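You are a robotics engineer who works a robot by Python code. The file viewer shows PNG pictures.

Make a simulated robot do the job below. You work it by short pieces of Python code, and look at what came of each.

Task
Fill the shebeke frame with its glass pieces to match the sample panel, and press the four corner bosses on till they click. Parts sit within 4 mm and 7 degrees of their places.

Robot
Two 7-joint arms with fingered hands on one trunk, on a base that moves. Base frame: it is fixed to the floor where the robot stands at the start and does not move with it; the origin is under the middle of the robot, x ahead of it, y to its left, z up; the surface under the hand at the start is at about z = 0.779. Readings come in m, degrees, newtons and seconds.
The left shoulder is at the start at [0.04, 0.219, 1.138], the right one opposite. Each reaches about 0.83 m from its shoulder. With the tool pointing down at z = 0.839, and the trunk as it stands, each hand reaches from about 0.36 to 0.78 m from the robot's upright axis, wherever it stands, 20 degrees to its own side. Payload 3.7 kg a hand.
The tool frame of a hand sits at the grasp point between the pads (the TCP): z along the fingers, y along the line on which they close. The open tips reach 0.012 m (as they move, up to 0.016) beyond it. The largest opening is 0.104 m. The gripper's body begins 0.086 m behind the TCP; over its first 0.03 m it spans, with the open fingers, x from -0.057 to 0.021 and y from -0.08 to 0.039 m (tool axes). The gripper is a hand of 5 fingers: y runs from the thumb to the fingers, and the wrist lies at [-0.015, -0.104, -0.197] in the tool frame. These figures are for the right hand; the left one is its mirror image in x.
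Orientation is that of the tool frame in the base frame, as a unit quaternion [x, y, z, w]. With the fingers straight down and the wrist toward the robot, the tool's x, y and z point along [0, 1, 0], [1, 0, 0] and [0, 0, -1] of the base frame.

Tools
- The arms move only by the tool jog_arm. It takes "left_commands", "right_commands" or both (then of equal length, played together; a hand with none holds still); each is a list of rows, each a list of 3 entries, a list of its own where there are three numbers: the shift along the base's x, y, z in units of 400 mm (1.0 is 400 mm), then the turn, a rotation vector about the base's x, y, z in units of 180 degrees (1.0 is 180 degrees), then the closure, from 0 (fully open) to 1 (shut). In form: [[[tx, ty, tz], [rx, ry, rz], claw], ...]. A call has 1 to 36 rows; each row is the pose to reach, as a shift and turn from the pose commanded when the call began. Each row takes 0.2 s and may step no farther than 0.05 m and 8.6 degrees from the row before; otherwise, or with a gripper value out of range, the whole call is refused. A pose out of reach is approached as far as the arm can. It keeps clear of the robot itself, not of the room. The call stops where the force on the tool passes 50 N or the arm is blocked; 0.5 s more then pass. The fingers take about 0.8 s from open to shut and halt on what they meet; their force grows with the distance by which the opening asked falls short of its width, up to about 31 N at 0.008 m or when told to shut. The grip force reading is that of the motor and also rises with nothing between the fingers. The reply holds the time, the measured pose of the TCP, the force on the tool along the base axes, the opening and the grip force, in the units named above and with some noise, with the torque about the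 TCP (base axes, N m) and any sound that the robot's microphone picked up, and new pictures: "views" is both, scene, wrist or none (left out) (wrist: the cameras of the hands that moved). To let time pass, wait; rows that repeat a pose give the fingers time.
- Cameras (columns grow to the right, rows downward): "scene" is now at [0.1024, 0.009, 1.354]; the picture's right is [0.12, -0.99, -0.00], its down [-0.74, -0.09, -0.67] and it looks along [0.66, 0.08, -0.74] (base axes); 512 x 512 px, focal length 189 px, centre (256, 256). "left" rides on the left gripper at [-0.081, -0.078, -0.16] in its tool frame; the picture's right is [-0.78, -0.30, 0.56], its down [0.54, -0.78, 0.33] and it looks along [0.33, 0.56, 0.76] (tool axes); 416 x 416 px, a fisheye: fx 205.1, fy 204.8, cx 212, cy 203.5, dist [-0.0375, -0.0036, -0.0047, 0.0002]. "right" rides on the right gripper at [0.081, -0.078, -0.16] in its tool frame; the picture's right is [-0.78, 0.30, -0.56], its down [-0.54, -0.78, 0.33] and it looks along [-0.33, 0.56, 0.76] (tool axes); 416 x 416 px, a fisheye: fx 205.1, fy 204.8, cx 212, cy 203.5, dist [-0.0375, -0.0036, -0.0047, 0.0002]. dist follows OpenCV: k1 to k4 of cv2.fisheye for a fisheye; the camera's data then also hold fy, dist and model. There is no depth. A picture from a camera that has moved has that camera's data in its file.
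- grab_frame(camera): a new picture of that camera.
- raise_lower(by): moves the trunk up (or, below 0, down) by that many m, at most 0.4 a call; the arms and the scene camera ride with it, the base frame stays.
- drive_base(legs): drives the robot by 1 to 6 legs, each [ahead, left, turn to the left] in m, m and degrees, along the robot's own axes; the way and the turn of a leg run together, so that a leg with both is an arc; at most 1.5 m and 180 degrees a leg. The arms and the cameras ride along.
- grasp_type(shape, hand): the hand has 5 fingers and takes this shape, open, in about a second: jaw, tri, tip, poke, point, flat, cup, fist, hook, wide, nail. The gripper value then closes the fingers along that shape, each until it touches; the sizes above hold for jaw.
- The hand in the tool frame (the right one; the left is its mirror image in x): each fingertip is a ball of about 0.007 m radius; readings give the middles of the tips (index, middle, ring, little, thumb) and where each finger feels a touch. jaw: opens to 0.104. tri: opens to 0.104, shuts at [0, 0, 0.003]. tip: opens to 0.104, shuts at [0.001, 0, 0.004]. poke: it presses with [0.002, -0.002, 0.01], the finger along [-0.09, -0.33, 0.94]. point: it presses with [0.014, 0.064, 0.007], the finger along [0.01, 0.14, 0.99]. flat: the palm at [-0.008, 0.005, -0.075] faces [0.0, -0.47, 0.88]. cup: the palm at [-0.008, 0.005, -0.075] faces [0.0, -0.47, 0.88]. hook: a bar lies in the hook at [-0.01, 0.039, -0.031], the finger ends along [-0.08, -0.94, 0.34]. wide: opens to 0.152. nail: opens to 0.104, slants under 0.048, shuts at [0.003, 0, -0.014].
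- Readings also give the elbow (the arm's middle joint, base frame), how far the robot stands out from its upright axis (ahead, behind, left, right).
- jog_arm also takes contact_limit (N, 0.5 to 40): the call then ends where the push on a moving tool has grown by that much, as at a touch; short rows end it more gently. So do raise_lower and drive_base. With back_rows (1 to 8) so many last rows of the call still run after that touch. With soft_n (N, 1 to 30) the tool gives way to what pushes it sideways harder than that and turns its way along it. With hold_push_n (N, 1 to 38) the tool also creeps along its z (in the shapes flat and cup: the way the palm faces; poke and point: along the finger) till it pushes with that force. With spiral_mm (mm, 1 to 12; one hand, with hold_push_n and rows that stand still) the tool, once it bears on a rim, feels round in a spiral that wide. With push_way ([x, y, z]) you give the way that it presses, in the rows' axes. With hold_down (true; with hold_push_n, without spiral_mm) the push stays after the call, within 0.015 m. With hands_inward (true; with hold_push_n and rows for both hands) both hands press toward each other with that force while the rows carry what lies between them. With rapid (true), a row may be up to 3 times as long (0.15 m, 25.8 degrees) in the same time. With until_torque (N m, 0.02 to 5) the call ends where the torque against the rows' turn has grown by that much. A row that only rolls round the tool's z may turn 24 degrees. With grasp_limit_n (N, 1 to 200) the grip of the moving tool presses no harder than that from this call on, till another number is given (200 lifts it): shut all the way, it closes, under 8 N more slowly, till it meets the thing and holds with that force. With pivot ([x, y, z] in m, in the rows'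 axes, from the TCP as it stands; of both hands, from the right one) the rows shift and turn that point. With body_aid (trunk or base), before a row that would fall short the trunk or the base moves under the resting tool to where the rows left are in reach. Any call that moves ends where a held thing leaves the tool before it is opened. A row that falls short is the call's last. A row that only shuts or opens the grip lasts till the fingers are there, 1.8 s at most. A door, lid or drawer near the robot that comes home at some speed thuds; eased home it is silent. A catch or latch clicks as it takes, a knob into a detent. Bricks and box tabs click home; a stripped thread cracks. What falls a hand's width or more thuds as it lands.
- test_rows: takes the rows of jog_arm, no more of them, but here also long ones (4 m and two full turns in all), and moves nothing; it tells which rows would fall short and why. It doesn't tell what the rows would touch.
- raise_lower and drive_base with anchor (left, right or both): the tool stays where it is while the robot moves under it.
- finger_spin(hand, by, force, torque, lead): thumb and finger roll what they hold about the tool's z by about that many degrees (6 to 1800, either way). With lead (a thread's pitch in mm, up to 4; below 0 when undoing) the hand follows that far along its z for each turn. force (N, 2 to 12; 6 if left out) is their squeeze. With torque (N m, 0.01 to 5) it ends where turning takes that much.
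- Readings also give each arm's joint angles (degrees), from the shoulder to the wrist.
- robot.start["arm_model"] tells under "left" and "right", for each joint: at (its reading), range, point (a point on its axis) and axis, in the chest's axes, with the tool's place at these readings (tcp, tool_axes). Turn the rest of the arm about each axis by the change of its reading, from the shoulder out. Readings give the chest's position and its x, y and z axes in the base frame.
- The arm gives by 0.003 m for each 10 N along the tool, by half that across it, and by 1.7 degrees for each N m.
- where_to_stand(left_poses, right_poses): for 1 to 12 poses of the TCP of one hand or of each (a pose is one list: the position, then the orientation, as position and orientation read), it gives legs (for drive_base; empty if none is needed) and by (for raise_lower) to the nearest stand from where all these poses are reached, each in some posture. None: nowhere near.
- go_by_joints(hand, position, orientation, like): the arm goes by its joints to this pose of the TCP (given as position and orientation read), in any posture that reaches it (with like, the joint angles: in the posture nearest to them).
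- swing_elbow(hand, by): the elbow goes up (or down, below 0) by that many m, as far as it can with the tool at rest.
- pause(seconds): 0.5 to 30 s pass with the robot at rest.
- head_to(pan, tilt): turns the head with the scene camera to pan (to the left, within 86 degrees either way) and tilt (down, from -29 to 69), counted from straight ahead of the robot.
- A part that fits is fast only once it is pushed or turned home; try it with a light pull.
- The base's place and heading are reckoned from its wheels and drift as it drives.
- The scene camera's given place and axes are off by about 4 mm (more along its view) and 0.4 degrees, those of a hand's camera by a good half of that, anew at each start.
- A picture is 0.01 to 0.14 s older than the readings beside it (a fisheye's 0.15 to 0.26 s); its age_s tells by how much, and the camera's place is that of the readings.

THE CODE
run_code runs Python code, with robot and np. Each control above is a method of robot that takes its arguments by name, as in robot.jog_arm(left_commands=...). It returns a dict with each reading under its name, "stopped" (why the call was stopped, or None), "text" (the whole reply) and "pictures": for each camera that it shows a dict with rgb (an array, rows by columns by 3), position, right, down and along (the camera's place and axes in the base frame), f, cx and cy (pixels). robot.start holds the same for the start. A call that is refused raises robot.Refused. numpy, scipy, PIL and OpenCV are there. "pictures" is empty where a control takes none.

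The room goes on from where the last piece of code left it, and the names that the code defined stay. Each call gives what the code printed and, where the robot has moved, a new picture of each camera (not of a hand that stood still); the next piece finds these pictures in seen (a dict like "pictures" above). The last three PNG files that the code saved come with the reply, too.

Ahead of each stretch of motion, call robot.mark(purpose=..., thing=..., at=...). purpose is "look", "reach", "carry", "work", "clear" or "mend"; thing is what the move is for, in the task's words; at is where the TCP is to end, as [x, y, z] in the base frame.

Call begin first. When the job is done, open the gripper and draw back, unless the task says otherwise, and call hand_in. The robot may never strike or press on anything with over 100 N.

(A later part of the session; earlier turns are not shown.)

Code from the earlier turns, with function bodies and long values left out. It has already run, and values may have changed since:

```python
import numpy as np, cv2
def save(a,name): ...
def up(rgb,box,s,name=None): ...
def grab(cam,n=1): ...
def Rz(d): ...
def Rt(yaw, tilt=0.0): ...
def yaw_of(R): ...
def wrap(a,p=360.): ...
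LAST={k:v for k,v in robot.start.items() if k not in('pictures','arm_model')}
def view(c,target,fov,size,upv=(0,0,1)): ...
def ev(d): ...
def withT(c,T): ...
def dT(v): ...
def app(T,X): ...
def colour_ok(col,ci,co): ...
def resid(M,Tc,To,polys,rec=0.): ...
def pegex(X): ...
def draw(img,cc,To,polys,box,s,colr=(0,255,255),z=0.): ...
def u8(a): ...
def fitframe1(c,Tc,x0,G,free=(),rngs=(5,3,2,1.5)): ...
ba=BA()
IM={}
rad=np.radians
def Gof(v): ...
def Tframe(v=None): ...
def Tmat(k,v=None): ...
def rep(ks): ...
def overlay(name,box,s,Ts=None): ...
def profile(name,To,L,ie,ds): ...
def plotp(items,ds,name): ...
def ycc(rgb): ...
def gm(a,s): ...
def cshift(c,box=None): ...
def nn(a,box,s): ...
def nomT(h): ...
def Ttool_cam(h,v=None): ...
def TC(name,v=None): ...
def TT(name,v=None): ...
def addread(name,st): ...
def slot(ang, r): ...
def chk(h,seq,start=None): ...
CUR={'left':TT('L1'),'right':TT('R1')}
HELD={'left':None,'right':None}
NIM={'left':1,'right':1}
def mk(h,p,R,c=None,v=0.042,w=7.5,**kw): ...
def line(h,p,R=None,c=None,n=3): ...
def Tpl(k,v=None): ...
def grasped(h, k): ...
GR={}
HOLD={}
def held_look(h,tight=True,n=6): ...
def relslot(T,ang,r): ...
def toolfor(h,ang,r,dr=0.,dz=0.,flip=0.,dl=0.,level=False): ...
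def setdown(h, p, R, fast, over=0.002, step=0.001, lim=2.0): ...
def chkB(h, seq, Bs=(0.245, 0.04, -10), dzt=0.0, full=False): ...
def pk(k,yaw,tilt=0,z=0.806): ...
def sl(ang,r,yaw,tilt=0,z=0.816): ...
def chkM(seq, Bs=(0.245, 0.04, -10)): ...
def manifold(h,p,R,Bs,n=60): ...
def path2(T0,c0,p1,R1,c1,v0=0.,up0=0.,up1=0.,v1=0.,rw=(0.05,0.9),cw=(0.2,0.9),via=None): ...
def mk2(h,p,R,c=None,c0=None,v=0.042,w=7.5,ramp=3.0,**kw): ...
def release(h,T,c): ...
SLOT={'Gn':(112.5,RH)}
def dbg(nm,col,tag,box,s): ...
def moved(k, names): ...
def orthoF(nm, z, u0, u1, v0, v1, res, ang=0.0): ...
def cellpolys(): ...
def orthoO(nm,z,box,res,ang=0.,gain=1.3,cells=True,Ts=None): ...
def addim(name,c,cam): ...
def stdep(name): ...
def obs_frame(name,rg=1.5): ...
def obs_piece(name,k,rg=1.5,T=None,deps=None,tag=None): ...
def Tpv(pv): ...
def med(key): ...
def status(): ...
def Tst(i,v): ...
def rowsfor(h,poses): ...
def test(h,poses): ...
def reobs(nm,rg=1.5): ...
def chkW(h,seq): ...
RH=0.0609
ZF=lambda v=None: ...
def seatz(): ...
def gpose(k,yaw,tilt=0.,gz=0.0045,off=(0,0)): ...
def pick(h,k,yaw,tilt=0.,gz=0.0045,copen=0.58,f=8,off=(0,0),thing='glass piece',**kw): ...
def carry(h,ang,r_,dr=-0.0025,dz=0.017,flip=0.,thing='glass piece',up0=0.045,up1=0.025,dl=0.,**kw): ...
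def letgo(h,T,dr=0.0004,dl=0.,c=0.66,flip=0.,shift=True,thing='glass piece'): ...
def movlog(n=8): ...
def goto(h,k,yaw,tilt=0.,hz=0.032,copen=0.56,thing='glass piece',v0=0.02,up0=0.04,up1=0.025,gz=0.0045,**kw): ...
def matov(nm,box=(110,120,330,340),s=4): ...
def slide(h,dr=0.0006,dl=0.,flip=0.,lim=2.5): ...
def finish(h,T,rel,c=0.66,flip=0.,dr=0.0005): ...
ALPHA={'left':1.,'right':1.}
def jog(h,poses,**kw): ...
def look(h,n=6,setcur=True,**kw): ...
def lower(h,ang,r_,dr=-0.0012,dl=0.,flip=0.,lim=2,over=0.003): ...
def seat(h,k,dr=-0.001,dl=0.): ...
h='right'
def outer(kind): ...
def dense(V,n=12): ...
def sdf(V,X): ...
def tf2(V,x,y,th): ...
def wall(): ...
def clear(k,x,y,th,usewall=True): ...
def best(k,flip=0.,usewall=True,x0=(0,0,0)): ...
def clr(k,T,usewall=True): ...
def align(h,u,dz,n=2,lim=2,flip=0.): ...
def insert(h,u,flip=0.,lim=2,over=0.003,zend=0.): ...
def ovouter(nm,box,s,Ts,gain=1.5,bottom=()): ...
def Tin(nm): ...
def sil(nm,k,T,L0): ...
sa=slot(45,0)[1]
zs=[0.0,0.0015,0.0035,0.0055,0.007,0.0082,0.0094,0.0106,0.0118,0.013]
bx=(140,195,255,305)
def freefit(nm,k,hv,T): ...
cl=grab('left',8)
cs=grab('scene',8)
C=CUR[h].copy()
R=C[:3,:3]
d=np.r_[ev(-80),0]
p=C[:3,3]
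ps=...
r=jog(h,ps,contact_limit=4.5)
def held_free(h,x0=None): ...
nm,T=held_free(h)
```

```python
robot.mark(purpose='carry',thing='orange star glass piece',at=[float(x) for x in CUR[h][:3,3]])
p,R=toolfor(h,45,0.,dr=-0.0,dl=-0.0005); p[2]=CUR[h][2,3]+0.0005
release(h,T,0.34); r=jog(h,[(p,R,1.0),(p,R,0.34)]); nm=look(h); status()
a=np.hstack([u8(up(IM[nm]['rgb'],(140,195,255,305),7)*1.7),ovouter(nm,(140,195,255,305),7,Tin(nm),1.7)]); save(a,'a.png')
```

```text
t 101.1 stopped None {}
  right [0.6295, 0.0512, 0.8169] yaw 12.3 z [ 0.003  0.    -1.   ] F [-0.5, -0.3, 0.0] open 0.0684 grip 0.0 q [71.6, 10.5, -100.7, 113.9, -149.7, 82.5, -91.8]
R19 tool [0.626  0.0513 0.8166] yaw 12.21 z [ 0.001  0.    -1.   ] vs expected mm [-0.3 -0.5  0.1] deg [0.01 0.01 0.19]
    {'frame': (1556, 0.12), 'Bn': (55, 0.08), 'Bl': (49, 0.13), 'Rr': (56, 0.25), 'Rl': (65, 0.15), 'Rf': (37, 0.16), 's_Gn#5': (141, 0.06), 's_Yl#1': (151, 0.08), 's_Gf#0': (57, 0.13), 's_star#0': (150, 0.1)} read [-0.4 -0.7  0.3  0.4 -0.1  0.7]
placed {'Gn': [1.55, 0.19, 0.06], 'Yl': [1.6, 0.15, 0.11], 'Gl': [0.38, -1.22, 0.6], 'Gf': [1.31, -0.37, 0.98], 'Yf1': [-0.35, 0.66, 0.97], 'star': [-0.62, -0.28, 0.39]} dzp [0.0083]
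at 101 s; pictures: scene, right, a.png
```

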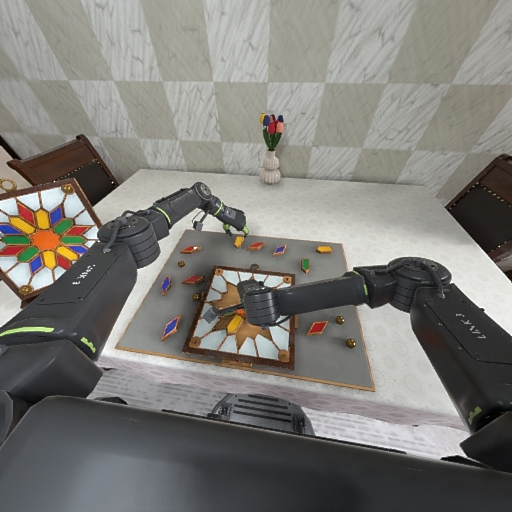

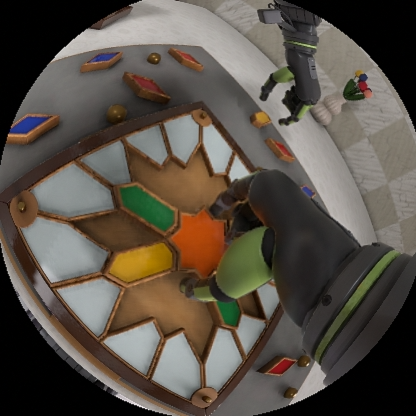

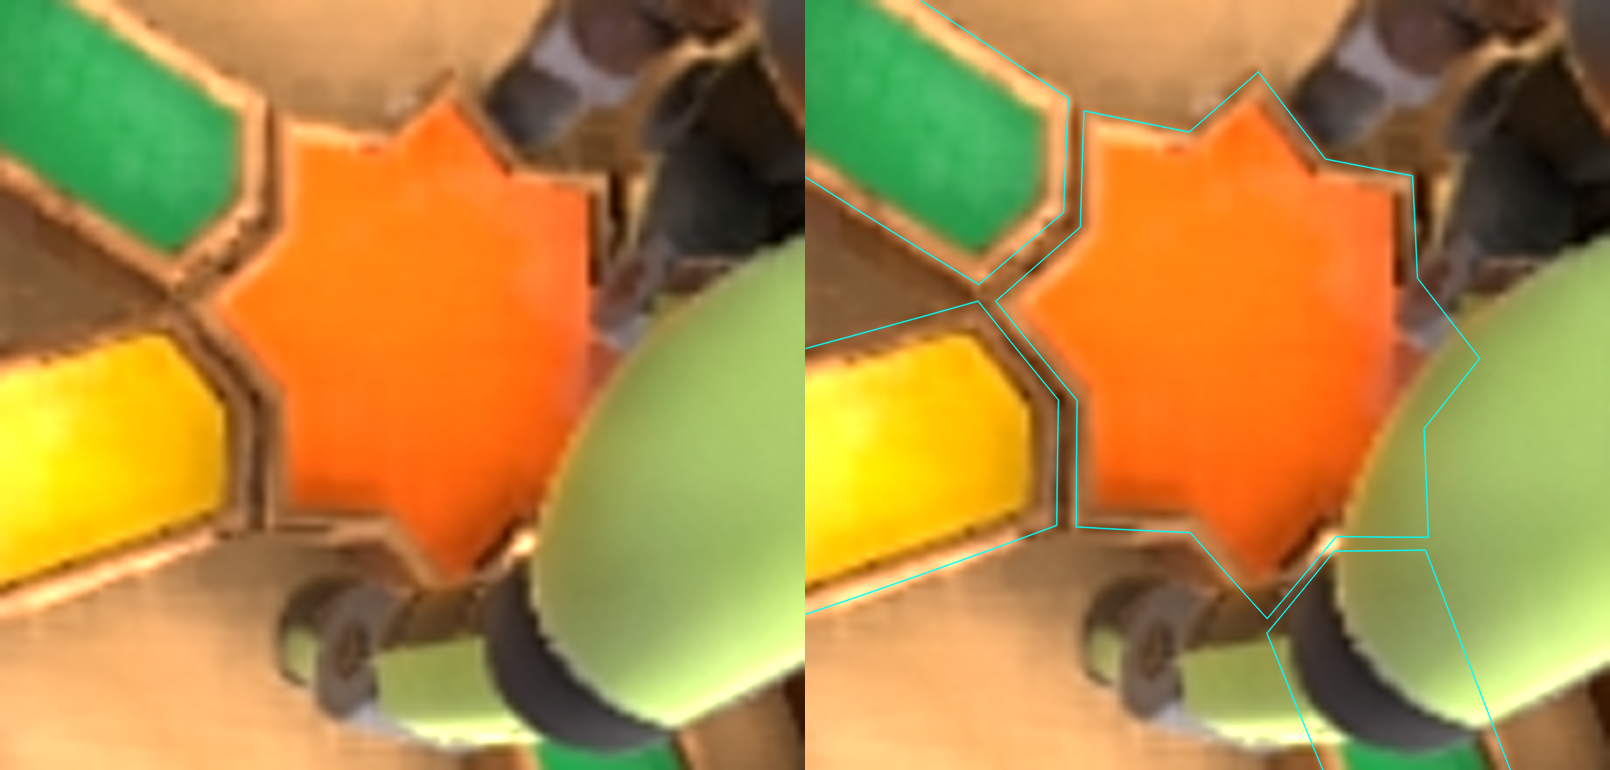

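```python
nm=goto('right','Yr',ba.v['p_Yr'][2]-90,0,thing='yellow glass piece')
h='left'; ALPHA[h]=0.5; nm=look(h)
r,nm=pick(h,'Yf2',ba.v['p_Yf2'][2]+90-360,15,gz=0.004,off=(0.003,0),thing='yellow glass piece'); a=overlay(nm,(170,180,290,300),6,{'Yf2':GR['Yf2']['Tq'](ba.v)})*1.3; save(a,'a.png')
SLOT['Yf2']=(-157.5,RH)
if 0.022<r[h+'_opening']<0.031 and r[h+'_gripper_force']>5:
    nm,T=carry(h,*SLOT['Yf2'],dr=0.003,dz=0.020,thing='yellow glass piece'); status()
    if nm: save(ovouter(nm,(120,120,330,330),5,Tin(nm),1.2),'b.png')
```

```text
t 104.8 stopped None {}
  right [0.8717, -0.2629, 0.8364] yaw 0.8 z [ 0.004  0.001 -1.   ] F [-0.4, 0.4, -0.3] open 0.0459 grip 0.2 q [78.6, 32.2, -92.2, 67.1, -116.8, 45.8, -144.7]
R20 tool [ 0.8683 -0.2618  0.8351] yaw 0.83 z [ 0.002  0.001 -1.   ] vs expected mm [-0.6  1.2 -2.3] deg [ 0.04 -0.1   0.28]
    {'Gr': (134, 0.05), 'Bf': (98, 0.08), 'Yr': (111, 0.09)} read [ 0.4 -0.5  0.9  0.5 -0.4 -0.1]
   Yr [ 0.8679 -0.2631 90.6454] piece in tool mm [-0.4 -0.8 30.3]
   Yf1 shifted by [ 1.14 -1.63 -0.94] n 66
L27 tool [0.9314 0.0821 0.8369] yaw -102.75 z [ 0.268 -0.065 -0.961] vs expected mm [ 1.6  0.3 -0.4] deg [-0.07 -0.04 -0.07]
    {'frame': (614, 0.11), 'Gr': (38, 0.04), 'Yf2': (103, 0.12), 'Bf': (50, 0.18), 'Rf': (74, 0.1), 's_Yf1#1': (66, 0.13)} read [-0.4  0.  -0.4  0.1  0.3 -0.2]
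t 108.2 stopped None {}
  left [0.9295, 0.0824, 0.8057] yaw -103.0 z [ 0.251 -0.058 -0.966] F [0.1, 0.3, -0.6] open 0.0246 grip 7.8 q [75.4, 15.9, -88.2, 22.9, 126.9, -64.6, -105.0]
  touch [[-0.0002, 0.0142, 0.0031], None, None, None, [-0.0003, -0.0164, 0.0022]]
L28 tool [0.9257 0.0843 0.8055] yaw -102.84 z [ 0.251 -0.056 -0.966] vs expected mm [-0.8  1.8 -0.3] deg [ 0.07  0.06 -0.2 ]
    {'frame': (629, 0.1), 'Gr': (37, 0.05), 'Bf': (48, 0.13), 'Rf': (74, 0.11), 's_Yf1#1': (61, 0.1), 'q_Yf2#0': (82, 0.15)} read [-1.  -0.9 -0.2  0.5  0.2 -0.5]
  moved by pinch [-0.6   0.93 -0.19] in tool mm [ 4.4 -0.2  0.3] sd [0.39 0.37 0.44]
t 112.3 stopped None {}
  left [0.5645, 0.0391, 0.8355] yaw -78.3 z [ 0.258  0.052 -0.965] F [-0.2, 0.3, -0.6] open 0.0223 grip 8.0 q [77.4, 44.0, -110.0, 141.6, 25.2, -59.0, 41.5]
L29 tool [0.5622 0.04   0.837 ] yaw -78.16 z [ 0.256  0.055 -0.965] vs expected mm [1.6 1.1 1.7] deg [ 0.11 -0.21  0.01]
    {'frame': (1302, 0.09), 'Br': (34, 0.19), 'Rr': (47, 0.22), 'Rl': (41, 0.3), 's_Gn#5': (91, 0.13), 's_Yl#1': (85, 0.09), 's_Gf#0': (42, 0.27), 'h_Yf2#29': (57, 0.09)} read [ 1.  -0.2 -1.1  0.7 -0.2 -0.5]
  slip mm [-0.29 -0.63  0.03] deg [ 0.36 -0.19 -0.43] sd [0.93 1.16 0.97] piece z axis [-0.002  0.005  1.   ]
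REL (out,left,up,deg) [ 0.94 -1.37 21.8  -0.42]
placed {'Gn': [1.54, 0.19, 0.05], 'Yl': [1.59, 0.16, 0.12], 'Gl': [0.37, -1.22, 0.59], 'Gf': [1.33, -0.36, 0.96], 'Yf1': [1.45, -0.03, 0.17], 'star': [-0.61, -0.28, 0.37]} dzp [0.0083]
at 112 s; pictures: scene, right, left, a.png, b.png
```

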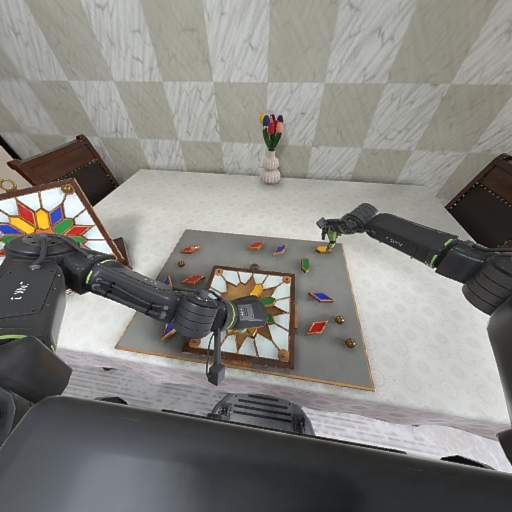

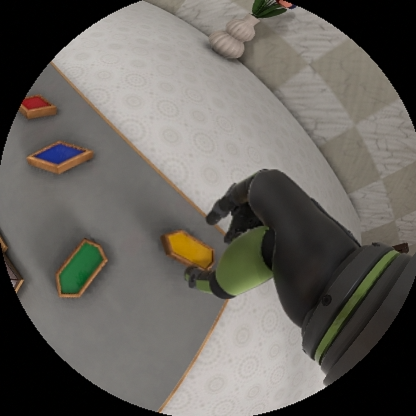

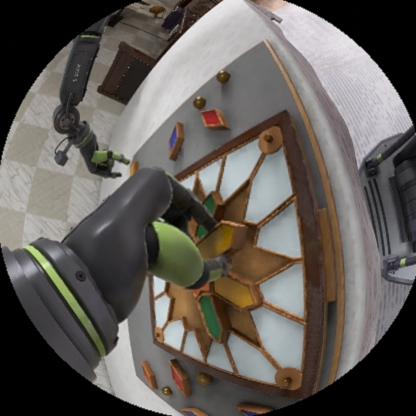

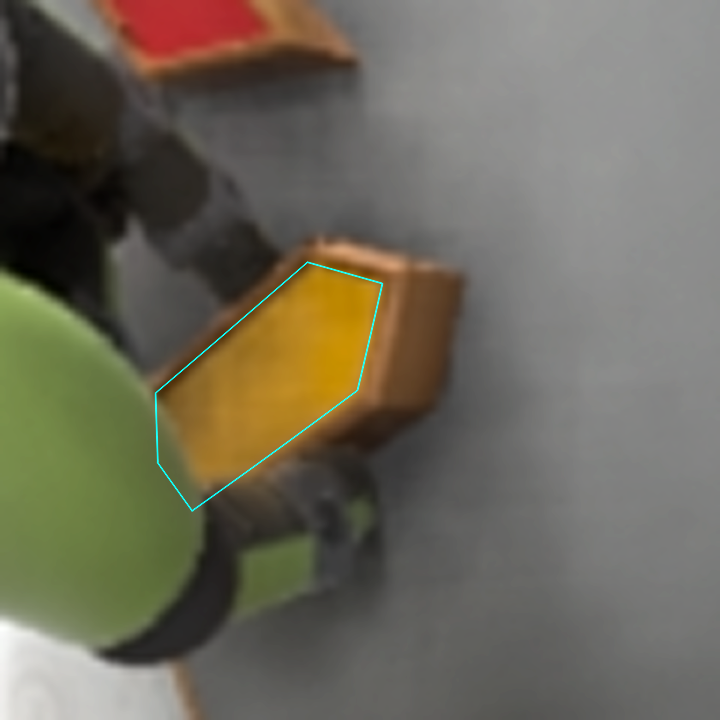

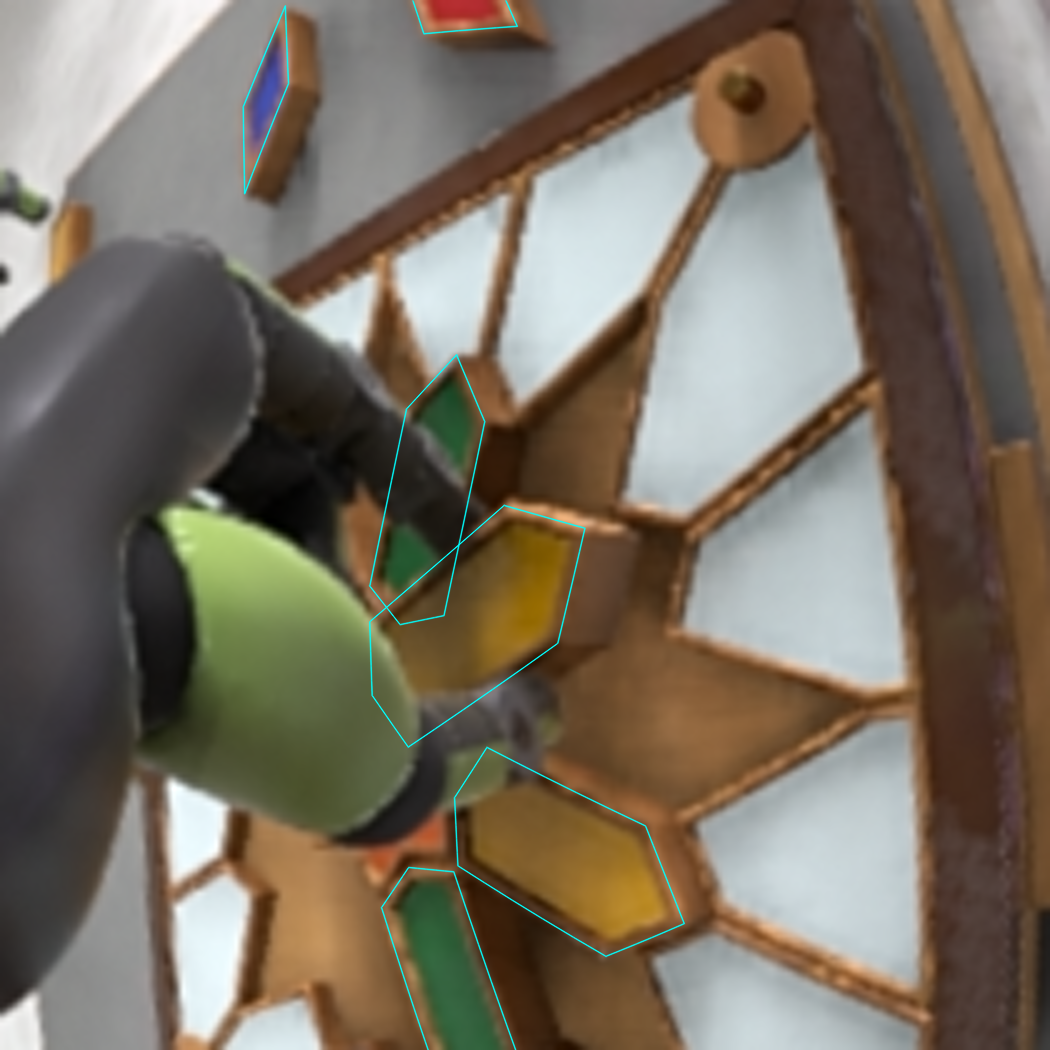

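```python
def godown(h,dr,dl,dz,dth=0.,flip=0.,lim=2.5,step=0.004,free=False):
    k=HELD[h]; p,R=toolfor(h,*SLOT[k],dr=dr,dl=dl,flip=flip+dth,dz=dz); z0=CUR[h][2,3]; n=max(1,int(np.ceil((z0-0.001-p[2])/step)))
    ps=[(np.r_[p[:2],z],R,1.0) for z in np.linspace(z0-0.001,p[2],n+1)]
    r=jog(h,ps,contact_limit=lim); nm,T=(held_free if free else held_look)(h); rel=relslot(T,*SLOT[k]); rel[3]=wrap(rel[3]-flip); print('REL',rel,clr(k,T)); return nm,T,rel
nm,T,rel=godown(h,0.0035,0.,0.0088); status()
bx=(170,170,290,300); save(np.hstack([ovouter(nm,bx,6,Tin(nm),1.4,('Yf2',)),dbg(nm,'yellow','h_Yf2#%d'%NIM[h],bx,6)]),'b.png')
```

```text
t 113.5 stopped None {}
  left [0.563, 0.0366, 0.8236] yaw -77.7 z [ 0.255  0.057 -0.965] F [0.1, -0.2, -0.2] open 0.0223 grip 8.1 q [74.9, 42.9, -110.4, 140.2, 22.3, -59.5, 42.4]
L30 tool [0.5604 0.0371 0.8239] yaw -77.67 z [ 0.253  0.058 -0.966] vs expected mm [ 0.4 -1.1 -0.1] deg [0.11 0.01 0.07]
    {'frame': (1303, 0.1), 'Br': (33, 0.15), 'Rr': (47, 0.2), 'Rl': (40, 0.33), 's_Gn#5': (93, 0.08), 's_Yl#1': (86, 0.08), 's_Gf#0': (47, 0.31), 'h_Yf2#30': (59, 0.11)} read [ 0.3  0.3 -0.   0.2 -0.2 -0.1]
  slip mm [-0.31 -0.62  0.02] deg [ 0.36 -0.32 -0.42] sd [0.89 1.15 0.98] piece z axis [0.002 0.004 1.   ]
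REL [3.25 1.16 8.7  0.08] {'Yl': 4.1, 'Gf': 1.85, 'star': 3.45, 'wall': -2.32}
placed {'Gn': [1.52, 0.19, 0.05], 'Yl': [1.58, 0.16, 0.12], 'Gl': [0.37, -1.22, 0.59], 'Gf': [1.34, -0.36, 0.93], 'Yf1': [1.44, -0.03, 0.18], 'star': [-0.61, -0.28, 0.37]} dzp [0.0083]
at 114 s; pictures: scene, left, b.png
```

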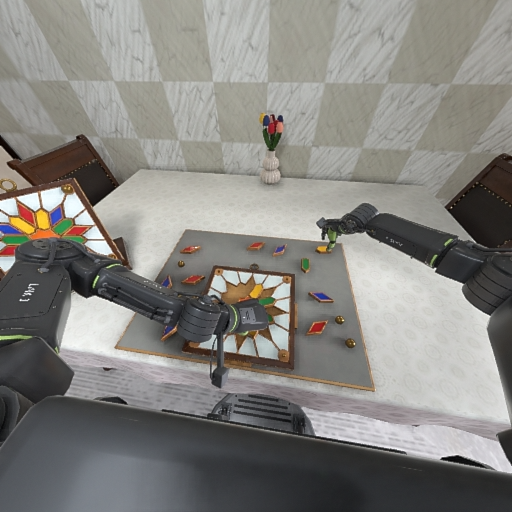

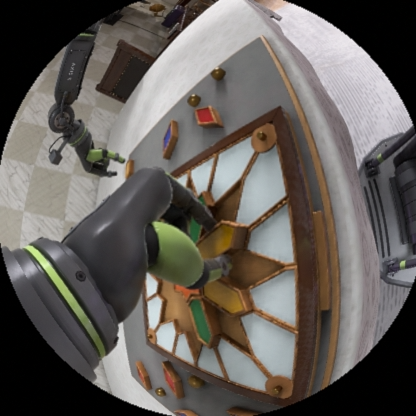

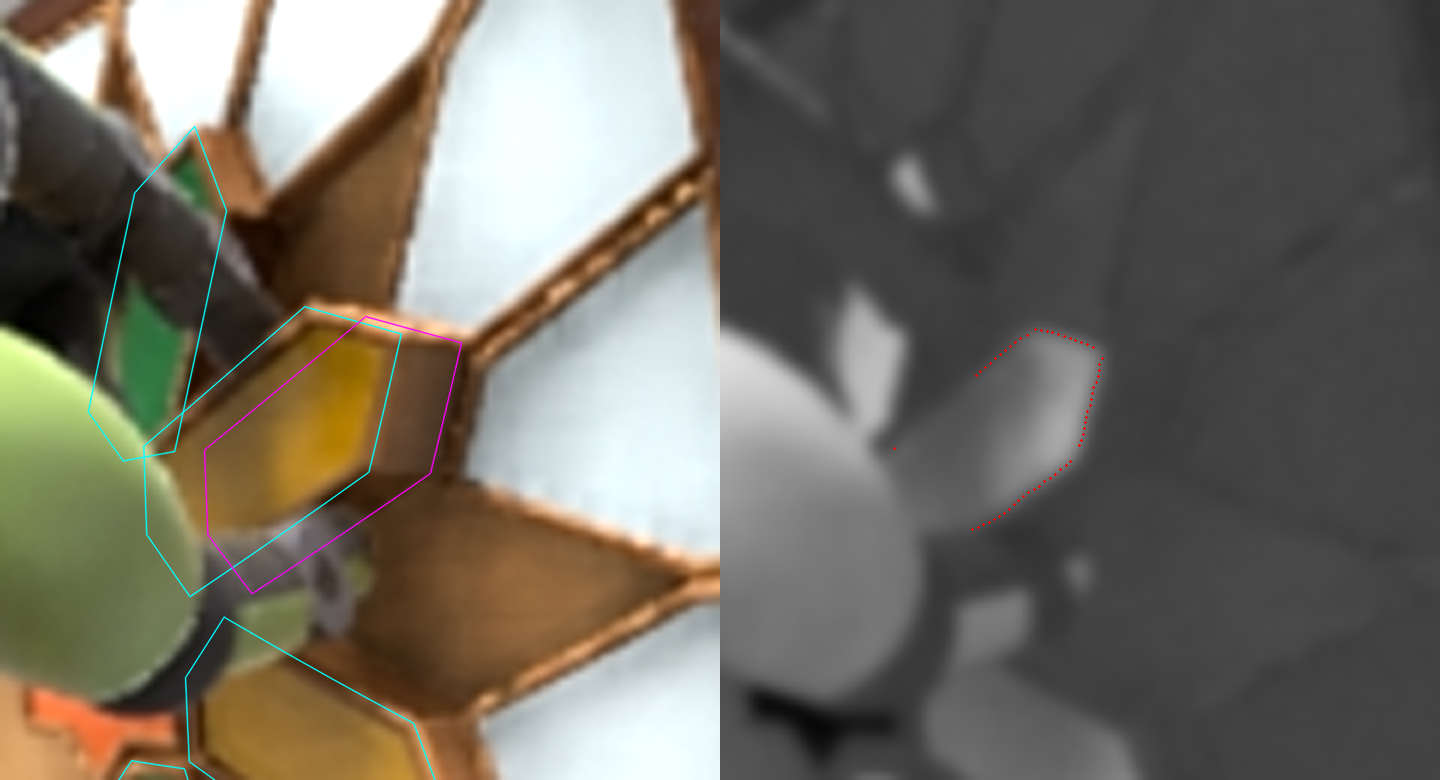

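```python
def slidein(h,dr,dl=0.,dth=0.,flip=0.,lim=3,over=0.0028):
    k=HELD[h]; p,R=toolfor(h,*SLOT[k],dr=dr,dl=dl,flip=flip+dth); c=CUR[h][:3,3]; H=c[2]-p[2]; n=max(2,int(np.ceil(np.linalg.norm((p-c)[:2])/0.002)))
    ps=[(np.r_[c[:2]+(p-c)[:2]*t,c[2]],R,1.0) for t in np.arange(1,n+1)/n]; z=H-0.001
    while z>-over: ps.append((p+[0,0,z],R,1.0)); z-=0.0014
    r=jog(h,ps,contact_limit=lim); nm,T=held_look(h); rel=relslot(T,*SLOT[k]); rel[3]=wrap(rel[3]-flip); print('REL',rel,clr(k,T)); return nm,T,rel
nm,T,rel=slidein(h,-0.0002,dl=-0.0002); status()
save(np.hstack([ovouter(nm,bx,6,Tin(nm),1.4),dbg(nm,'yellow','h_Yf2#%d'%NIM[h],bx,6)]),'b.png')
```

```text
t 116.1 stopped stopped in row 10 (left hand): the force on the tool changed by as much as  {}
  left [0.5648, 0.0381, 0.8152] yaw -77.6 z [ 0.255  0.056 -0.965] F [-0.5, 0.3, 0.9] open 0.0222 grip 8.1 q [73.8, 43.5, -110.8, 139.2, 21.1, -58.3, 41.9]
L31 tool [0.5627 0.0394 0.8152] yaw -77.64 z [ 0.254  0.058 -0.965] vs expected mm [-0.8  0.2  2.1] deg [ 0.01 -0.04  0.11]
    {'frame': (1322, 0.09), 'Br': (31, 0.15), 'Rr': (46, 0.2), 'Rl': (38, 0.32), 's_Gn#5': (96, 0.09), 's_Yl#1': (81, 0.14), 'h_Yf2#31': (53, 0.13)} read [ 0.8 -0.4  0.5  0.5  0.1  0.4]
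  slip mm [-0.43 -0.61  0.05] deg [ 0.44 -0.5  -0.55] sd [1.1  1.16 0.99] piece z axis [0.004 0.007 1.   ]
REL [ 0.41 -0.61  0.05 -0.04] {'Yl': 1.29, 'Gf': 2.28, 'star': 0.38, 'wall': 0.16}
placed {'Gn': [1.51, 0.19, 0.05], 'Yl': [1.57, 0.16, 0.1], 'Gl': [0.36, -1.22, 0.59], 'Gf': [1.34, -0.36, 0.93], 'Yf1': [1.44, -0.04, 0.19], 'star': [-0.62, -0.28, 0.37]} dzp [0.0083]
at 116 s; pictures: scene, left, b.png
```

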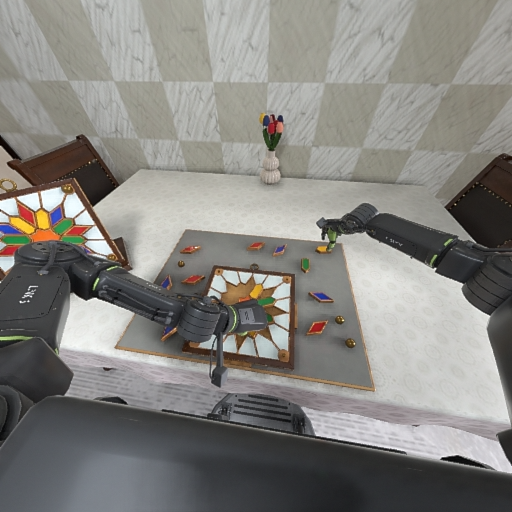

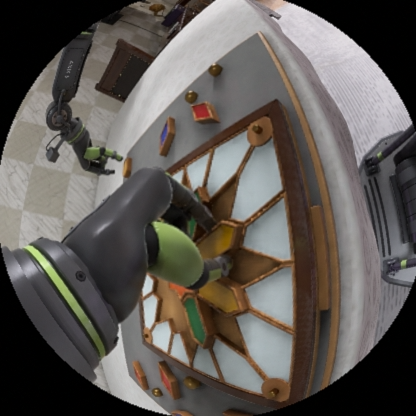

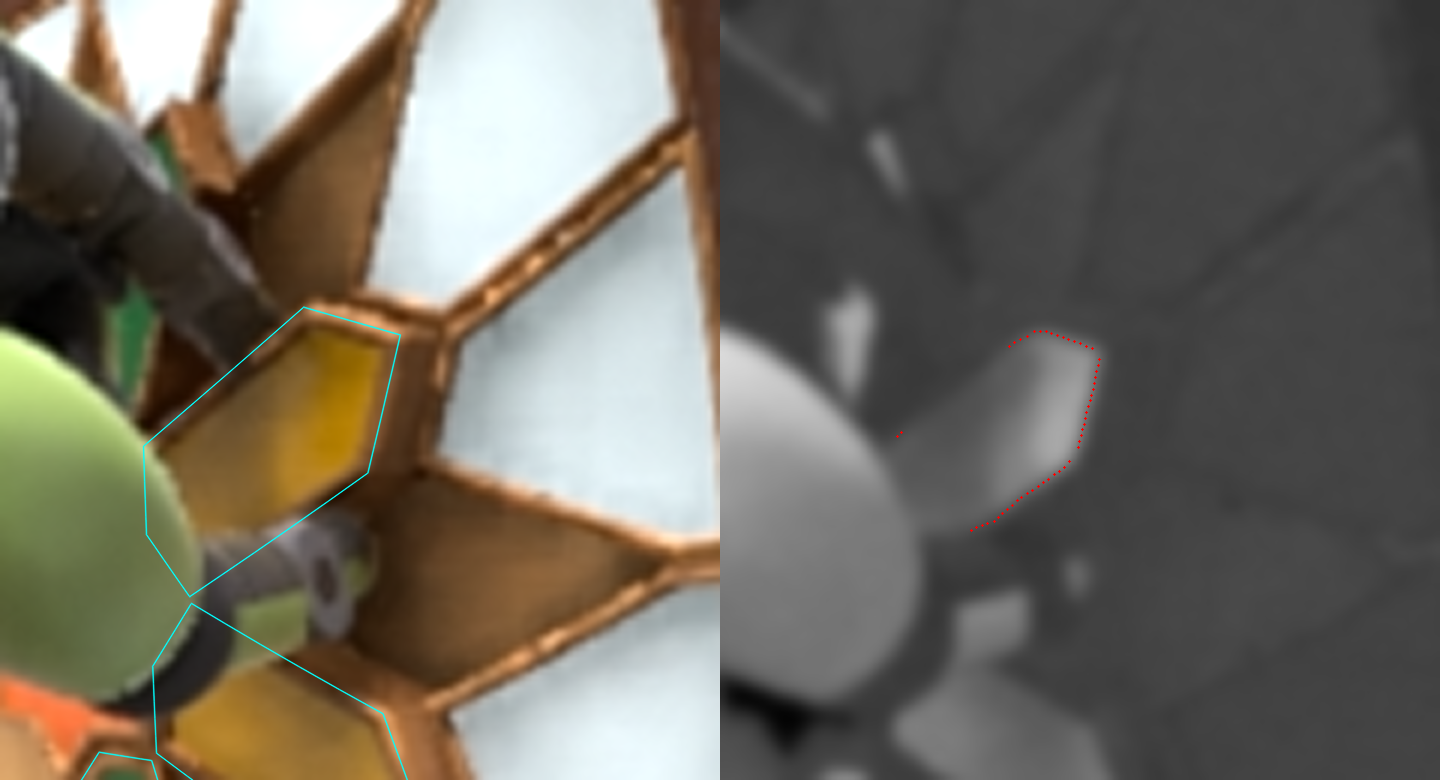

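```python
nm=letgo(h,T,dr=0.0009,dl=-0.0002,c=0.69)
nm=goto(h,'Rfl',ba.v['p_Rfl'][2]+90-22.5,0,copen=0.54,thing='red glass piece')
h='right'; ALPHA[h]=0.5; nm=look(h)
r,nm=pick(h,'Yr',ba.v['p_Yr'][2]-90,0,gz=0.0042,off=(0.003,0),thing='yellow glass piece'); a=overlay(nm,(140,180,260,300),6,{'Yr':GR['Yr']['Tq'](ba.v)})*1.3; save(a,'a.png')
SLOT['Yr']=(22.5,RH)
if 0.022<r[h+'_opening']<0.031 and r[h+'_gripper_force']>5:
    nm,T=carry(h,*SLOT['Yr'],dr=0.003,dz=0.020,thing='yellow glass piece'); status()
    if nm: save(ovouter(nm,(90,120,300,330),5,Tin(nm),1.2),'b.png')
```

```text
t 117.6 stopped None {}
  left [0.5647, 0.0379, 0.8152] yaw -77.7 z [ 0.255  0.055 -0.965] F [-0.4, 0.4, -0.6] open 0.0315 grip 0.2 q [73.7, 43.4, -110.8, 139.2, 21.1, -58.3, 41.9]
L32 tool [0.5624 0.0392 0.8151] yaw -77.69 z [ 0.254  0.058 -0.966] vs expected mm [ 0.2  0.  -0.3] deg [-0.01  0.01 -0.09]
    {'frame': (1324, 0.08), 'Br': (30, 0.09), 'Rr': (46, 0.24), 'Rl': (39, 0.32), 's_Gn#5': (96, 0.08), 's_Yl#1': (74, 0.1), 's_Yf2#0': (58, 0.11)} read [ 0.6 -0.5  0.5  0.5 -0.   0.1]
placed {'Gn': [1.5, 0.2, 0.04], 'Yl': [1.57, 0.17, 0.09], 'Gl': [0.36, -1.22, 0.59], 'Gf': [1.33, -0.36, 0.93], 'Yf1': [1.44, -0.04, 0.19], 'star': [-0.62, -0.28, 0.37], 'Yf2': [0.32, -0.39, -0.38]} dzp [0.0083]
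t 121.3 stopped None {}
  left [0.8995, 0.2787, 0.8392] yaw -6.5 z [ 0.003 -0.003 -1.   ] F [0.2, 0.7, 0.2] open 0.0458 grip 0.0 q [82.8, 56.3, -100.3, 83.0, 61.2, -43.3, 45.5]
L33 tool [0.8957 0.2806 0.8379] yaw -6.52 z [ 0.001 -0.003 -1.   ] vs expected mm [0.1 1.7 0.5] deg [-0.15 -0.06 -0.13]
    {'Bl': (68, 0.07), 'Rf': (42, 0.07), 'Rfl': (108, 0.15)} read [ 1.  -0.8  1.5  0.2 -0.1  0.3]
   Rfl [  0.8947   0.2789 -73.8705] piece in tool mm [-0.5 -0.9 31.1]
R21 tool [ 0.8685 -0.26    0.8361] yaw 0.83 z [ 0.002 -0.    -1.   ] vs expected mm [-0.2  2.7 -0.6] deg [-0.05 -0.09  0.14]
    {'Gr': (133, 0.08), 'Bf': (97, 0.05), 'Yr': (109, 0.09)} read [-0.1 -1.7  1.3  0.7 -0.4 -0. ]
t 124.6 stopped None {}
  right [0.8723, -0.261, 0.8076] yaw 0.8 z [ 0.004 -0.001 -1.   ] F [0.0, 0.8, -0.6] open 0.0269 grip 7.5 q [76.0, 30.8, -92.8, 64.1, -117.8, 42.8, -144.9]
  touch [[-0.0003, 0.014, 0.0039], None, None, None, [-0.0004, -0.0164, 0.0031]]
R22 tool [ 0.8691 -0.2607  0.8061] yaw 0.78 z [ 0.001  0.    -1.   ] vs expected mm [ 0.1 -0.6  0.4] deg [ 0.   -0.08  0.09]
    {'Gr': (160, 0.06), 'Bf': (107, 0.06), 'q_Yr#0': (95, 0.08)} read [-0.6 -0.3  1.1  0.5  0.2  0.2]
  moved by pinch [ 0.49 -0.98  1.03] in tool mm [-3.4 -0.6 -0.3] sd [0.42 0.45 0.37]
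t 128.5 stopped None {}
  right [0.695, 0.068, 0.8366] yaw -79.1 z [ 0.005 -0.006 -1.   ] F [-0.2, 0.2, -0.1] open 0.0269 grip 7.9 q [76.7, -21.5, -97.6, 59.3, -118.2, 114.0, -31.0]
R23 tool [0.6924 0.0681 0.8371] yaw -79.13 z [ 0.004 -0.005 -1.   ] vs expected mm [-0.9  1.8  1.2] deg [-0.26 -0.23 -0.01]
    {'frame': (1184, 0.11), 'Gr': (51, 0.06), 'Br': (33, 0.27), 'Bf': (50, 0.1), 'Rf': (71, 0.18), 's_Gn#5': (101, 0.05), 's_Yl#1': (80, 0.11), 's_Yf1#1': (39, 0.1), 'h_Yr#23': (98, 0.08)} read [ 0.3  0.7 -0.4 -0.2  0.1  0.2]
  slip mm [ 0.28  0.08 -0.06] deg [ 0.76 -0.43 -0.52] sd [0.84 1.23 0.79] piece z axis [-0.009 -0.01   1.   ]
REL (out,left,up,deg) [ 2.78  1.95 21.09 -0.54]
placed {'Gn': [1.5, 0.2, 0.03], 'Yl': [1.56, 0.16, 0.1], 'Gl': [0.37, -1.22, 0.59], 'Gf': [1.33, -0.36, 0.93], 'Yf1': [1.78, -0.1, 0.39], 'star': [-0.61, -0.28, 0.37], 'Yf2': [0.3, -0.39, -0.38]} dzp [0.0083]
at 129 s; pictures: scene, right, left, a.png, b.png
```

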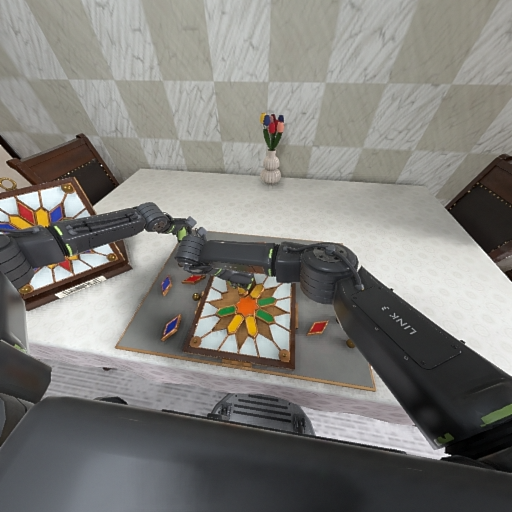

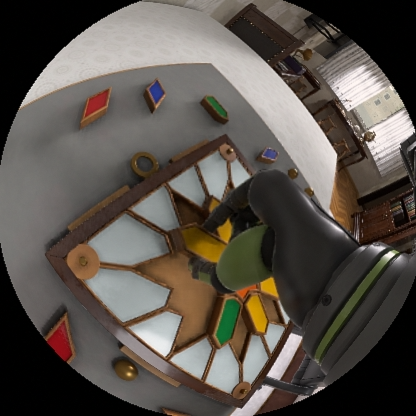

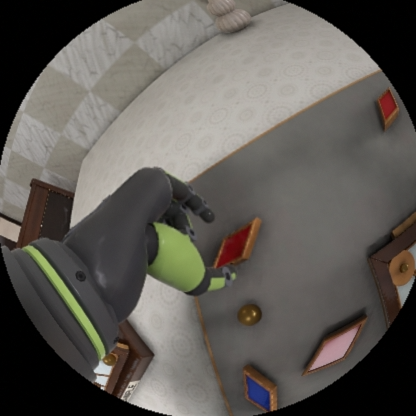

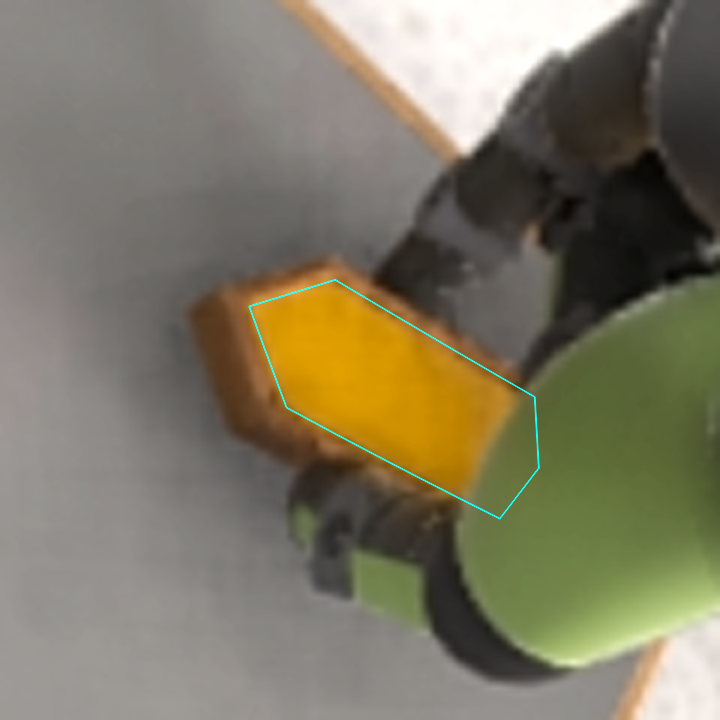

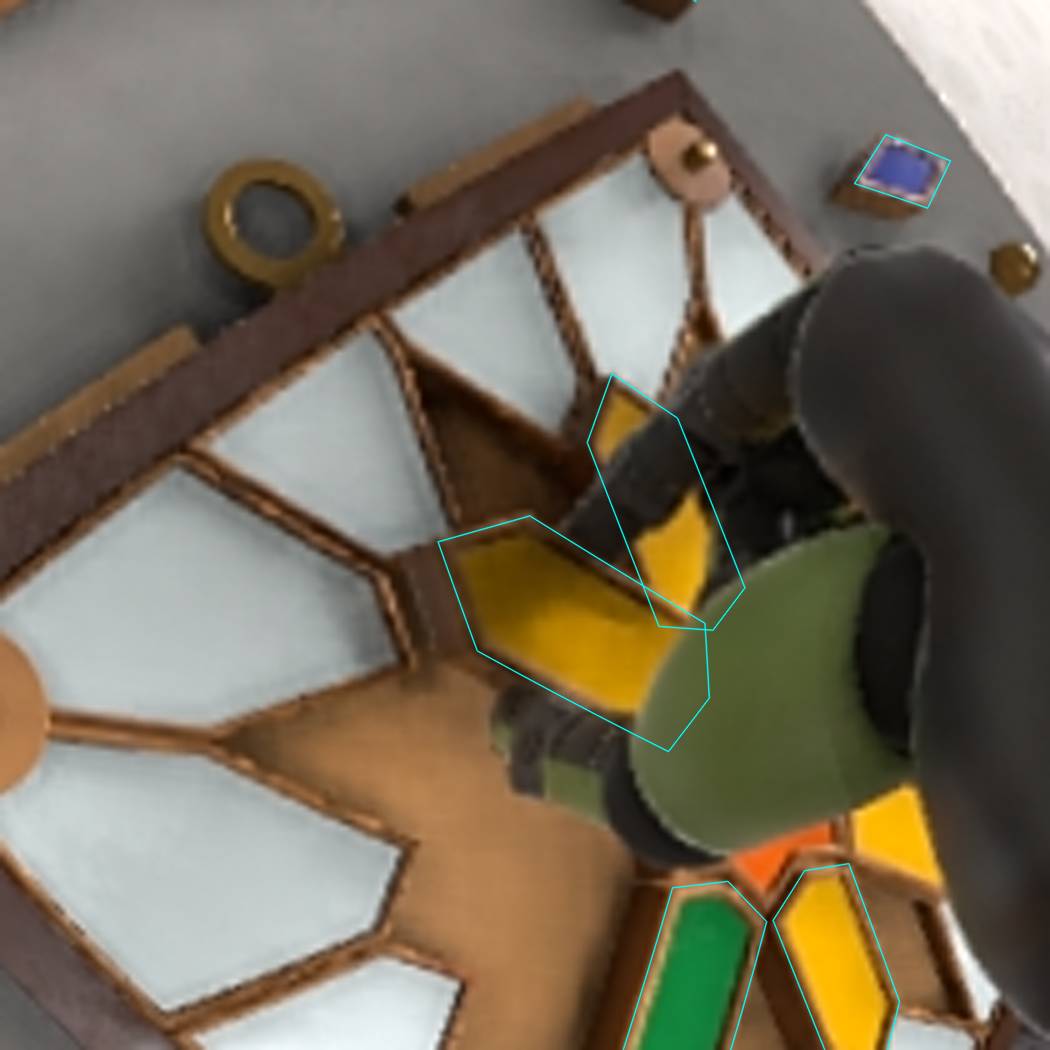

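```python
nm,T,rel=godown(h,0.003,0.,0.0088)
if rel[2]<11 and abs(rel[1])<2:
    nm,T,rel=slidein(h,0.0,dl=0.); status()
bx=(130,170,250,300); save(ovouter(nm,bx,7,Tin(nm),1.4),'b.png')
```

```text
t 129.7 stopped None {}
  right [0.6961, 0.0666, 0.8246] yaw -78.5 z [ 0.005 -0.008 -1.   ] F [0.6, 0.0, 0.1] open 0.0269 grip 7.8 q [75.6, -21.5, -98.8, 58.7, -118.8, 112.6, -31.4]
R24 tool [0.6923 0.0674 0.8247] yaw -78.58 z [ 0.003 -0.007 -1.   ] vs expected mm [-0.7  1.2 -0.2] deg [-0.2  -0.08 -0.  ]
    {'frame': (1156, 0.1), 'Gr': (49, 0.07), 'Br': (31, 0.2), 'Bf': (49, 0.09), 'Rf': (71, 0.19), 's_Gn#5': (107, 0.06), 's_Yl#1': (82, 0.1), 's_star#0': (38, 0.12), 'h_Yr#24': (97, 0.08)} read [-0.7 -0.2  0.1  0.1 -0.1  0.4]
  slip mm [ 0.37  0.03 -0.03] deg [ 0.18 -0.39 -0.61] sd [0.87 1.24 0.79] piece z axis [-0.01   0.001  1.   ]
REL [ 2.62  1.29  8.63 -0.1 ] {'Yf1': 4.34, 'star': 3.27, 'wall': -1.85}
t 132.2 stopped stopped in row 10 (right hand): the force on the tool changed by as much as {}
  right [0.6928, 0.0642, 0.8168] yaw -78.5 z [ 0.005 -0.008 -1.   ] F [0.3, 0.6, 1.8] open 0.0271 grip 7.7 q [74.9, -21.2, -99.5, 58.9, -119.0, 112.0, -31.0]
   star shifted by [-1.35 -0.1  -0.48] n 49
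R25 tool [0.6903 0.0655 0.8161] yaw -78.57 z [ 0.004 -0.006 -1.   ] vs expected mm [ 0.3 -0.1  2.2] deg [ 0.01 -0.04 -0.09]
    {'frame': (1224, 0.1), 'Gr': (51, 0.05), 'Br': (31, 0.28), 'Bf': (50, 0.07), 'Rf': (71, 0.2), 's_Gn#5': (110, 0.08), 's_Yl#1': (84, 0.11), 's_star#1': (49, 0.28), 'h_Yr#25': (99, 0.08)} read [ 0.6 -0.4  0.9  0.4  0.   0.3]
  slip mm [ 0.29 -0.16 -0.02] deg [ 0.26  0.28 -0.32] sd [0.87 1.23 0.77] piece z axis [0.002 0.    1.   ]
REL [ 0.23 -0.3   0.02  0.19] {'Yf1': 2.14, 'star': 2.79, 'wall': 0.54}
placed {'Gn': [1.5, 0.21, 0.01], 'Yl': [1.55, 0.14, 0.1], 'Gl': [0.37, -1.22, 0.59], 'Gf': [1.33, -0.35, 0.93], 'Yf1': [1.82, -0.12, 0.38], 'star': [-1.79, 0.22, 0.06], 'Yf2': [0.29, -0.39, -0.37]} dzp [0.0083]
at 132 s; pictures: scene, right, b.png
```

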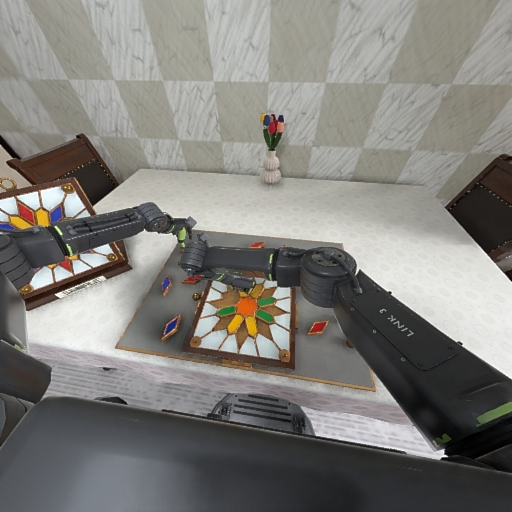

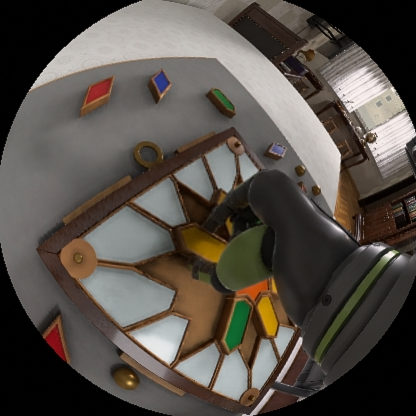

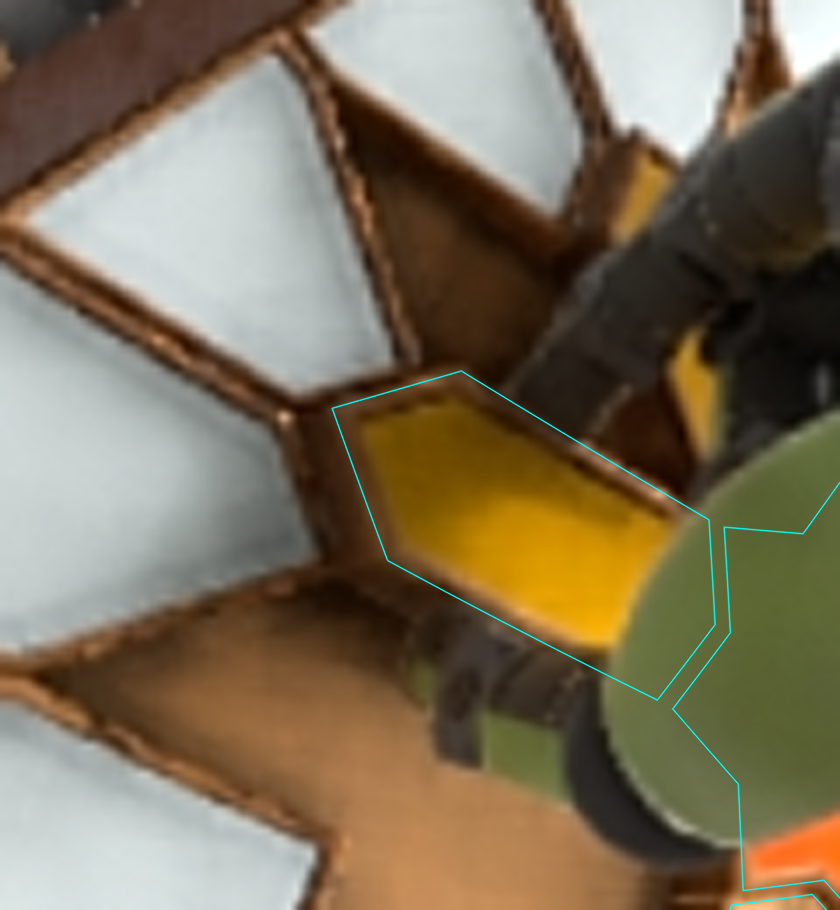

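```python
nm=letgo(h,T,dr=0.001,dl=0.,c=0.69)
p,R=gpose('Gr',ba.v['p_Gr'][2]-90); print(p,yaw_of(R),LAST['right_joint angles'])
b=LAST['robot x, y, heading']
Mf=manifold('right',p+[0,0,0.06],R,(b[0],b[1],b[2]),n=40); print(Mf[Mf[:,5]<0][::2])
sp,sa=slot(67.5,RH); Mf=manifold('right',sp,Rt(-33.2),(b[0],b[1],b[2]),n=40); print(Mf[Mf[:,5]<0][::2])
```

```text
t 133.3 stopped None {}
  right [0.6949, 0.0653, 0.817] yaw -78.6 z [ 0.005 -0.008 -1.   ] F [0.7, 0.0, -0.2] open 0.0308 grip 0.0 q [74.9, -21.4, -99.5, 58.6, -119.0, 111.9, -31.1]
R26 tool [0.6911 0.0658 0.8161] yaw -78.62 z [ 0.004 -0.006 -1.   ] vs expected mm [ 0.2 -0.5 -0.1] deg [-0.03 -0.    0.14]
    {'frame': (1206, 0.11), 'Gr': (51, 0.04), 'Br': (30, 0.29), 'Bf': (49, 0.08), 'Rf': (71, 0.15), 's_Gn#5': (110, 0.06), 's_Yl#1': (84, 0.13), 's_star#1': (45, 0.16), 's_Yr#0': (99, 0.07)} read [-0.8  0.1  1.   0.2 -0.1  0. ]
placed {'Gn': [1.5, 0.21, -0.01], 'Yl': [1.54, 0.14, 0.09], 'Gl': [0.37, -1.22, 0.59], 'Gf': [1.33, -0.35, 0.94], 'Yf1': [1.82, -0.13, 0.38], 'star': [-1.88, 0.25, 0.07], 'Yf2': [0.28, -0.39, -0.37], 'Yr': [0.73, -0.33, -0.44]} dzp [0.0083]
[ 0.79398364 -0.1695148   0.80544505] 78.95828794064843 [74.9, -21.4, -99.5, 58.6, -119.0, 111.9, -31.1]
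[[ 100.17   20.68 -132.55   59.46  162.99  -52.02  -84.73    1.18]
 [  88.68   26.56 -105.47   59.47  133.43  -58.93  -71.29    1.13]
 [  74.12   26.58  -74.67   59.49  106.46  -71.11  -63.56    1.07]
 [  62.18   20.38  -46.43   59.48   83.32  -84.66  -62.41    1.02]
 [  61.52   19.74  -44.6    59.45   81.76  -85.6   -62.52    1.01]
 [  57.06   14.16  -30.3    59.44   69.1   -92.94  -64.44    0.99]
 [  55.26  -12.95   22.67   59.46   12.18 -112.35  -87.19    0.98]]
[[  94.42  -22.   -118.9    84.19   69.04  -84.8   135.28    1.16]
 [  80.65  -16.5  -106.6    84.21   52.96  -98.14  127.93    1.09]
 [  65.8   -14.01  -93.14   84.19   33.84 -108.94  116.22    1.02]
 [  62.5   -13.92  -90.13   84.19   29.21 -110.74  113.09    1.  ]
 [  30.26  -22.    -61.08   84.19  -22.02 -112.96   76.23    0.9 ]
 [  30.26  -22.    -61.08   84.2   -22.03 -112.96   76.23    0.9 ]
 [  30.26  -22.    -61.08   84.2   -22.03 -112.96   76.23    0.9 ]
 [  30.25  -22.    -61.08   84.2   -22.03 -112.96   76.22    0.9 ]
 [  30.24  -22.    -61.07   84.21  -22.04 -112.96   76.21    0.9 ]
 [  30.23  -22.    -61.06   84.22  -22.05 -112.97   76.2     0.9 ]
 [  30.22  -22.    -61.06   84.22  -22.07 -112.97   76.19    0.9 ]]
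at 133 s; pictures: scene, right
```

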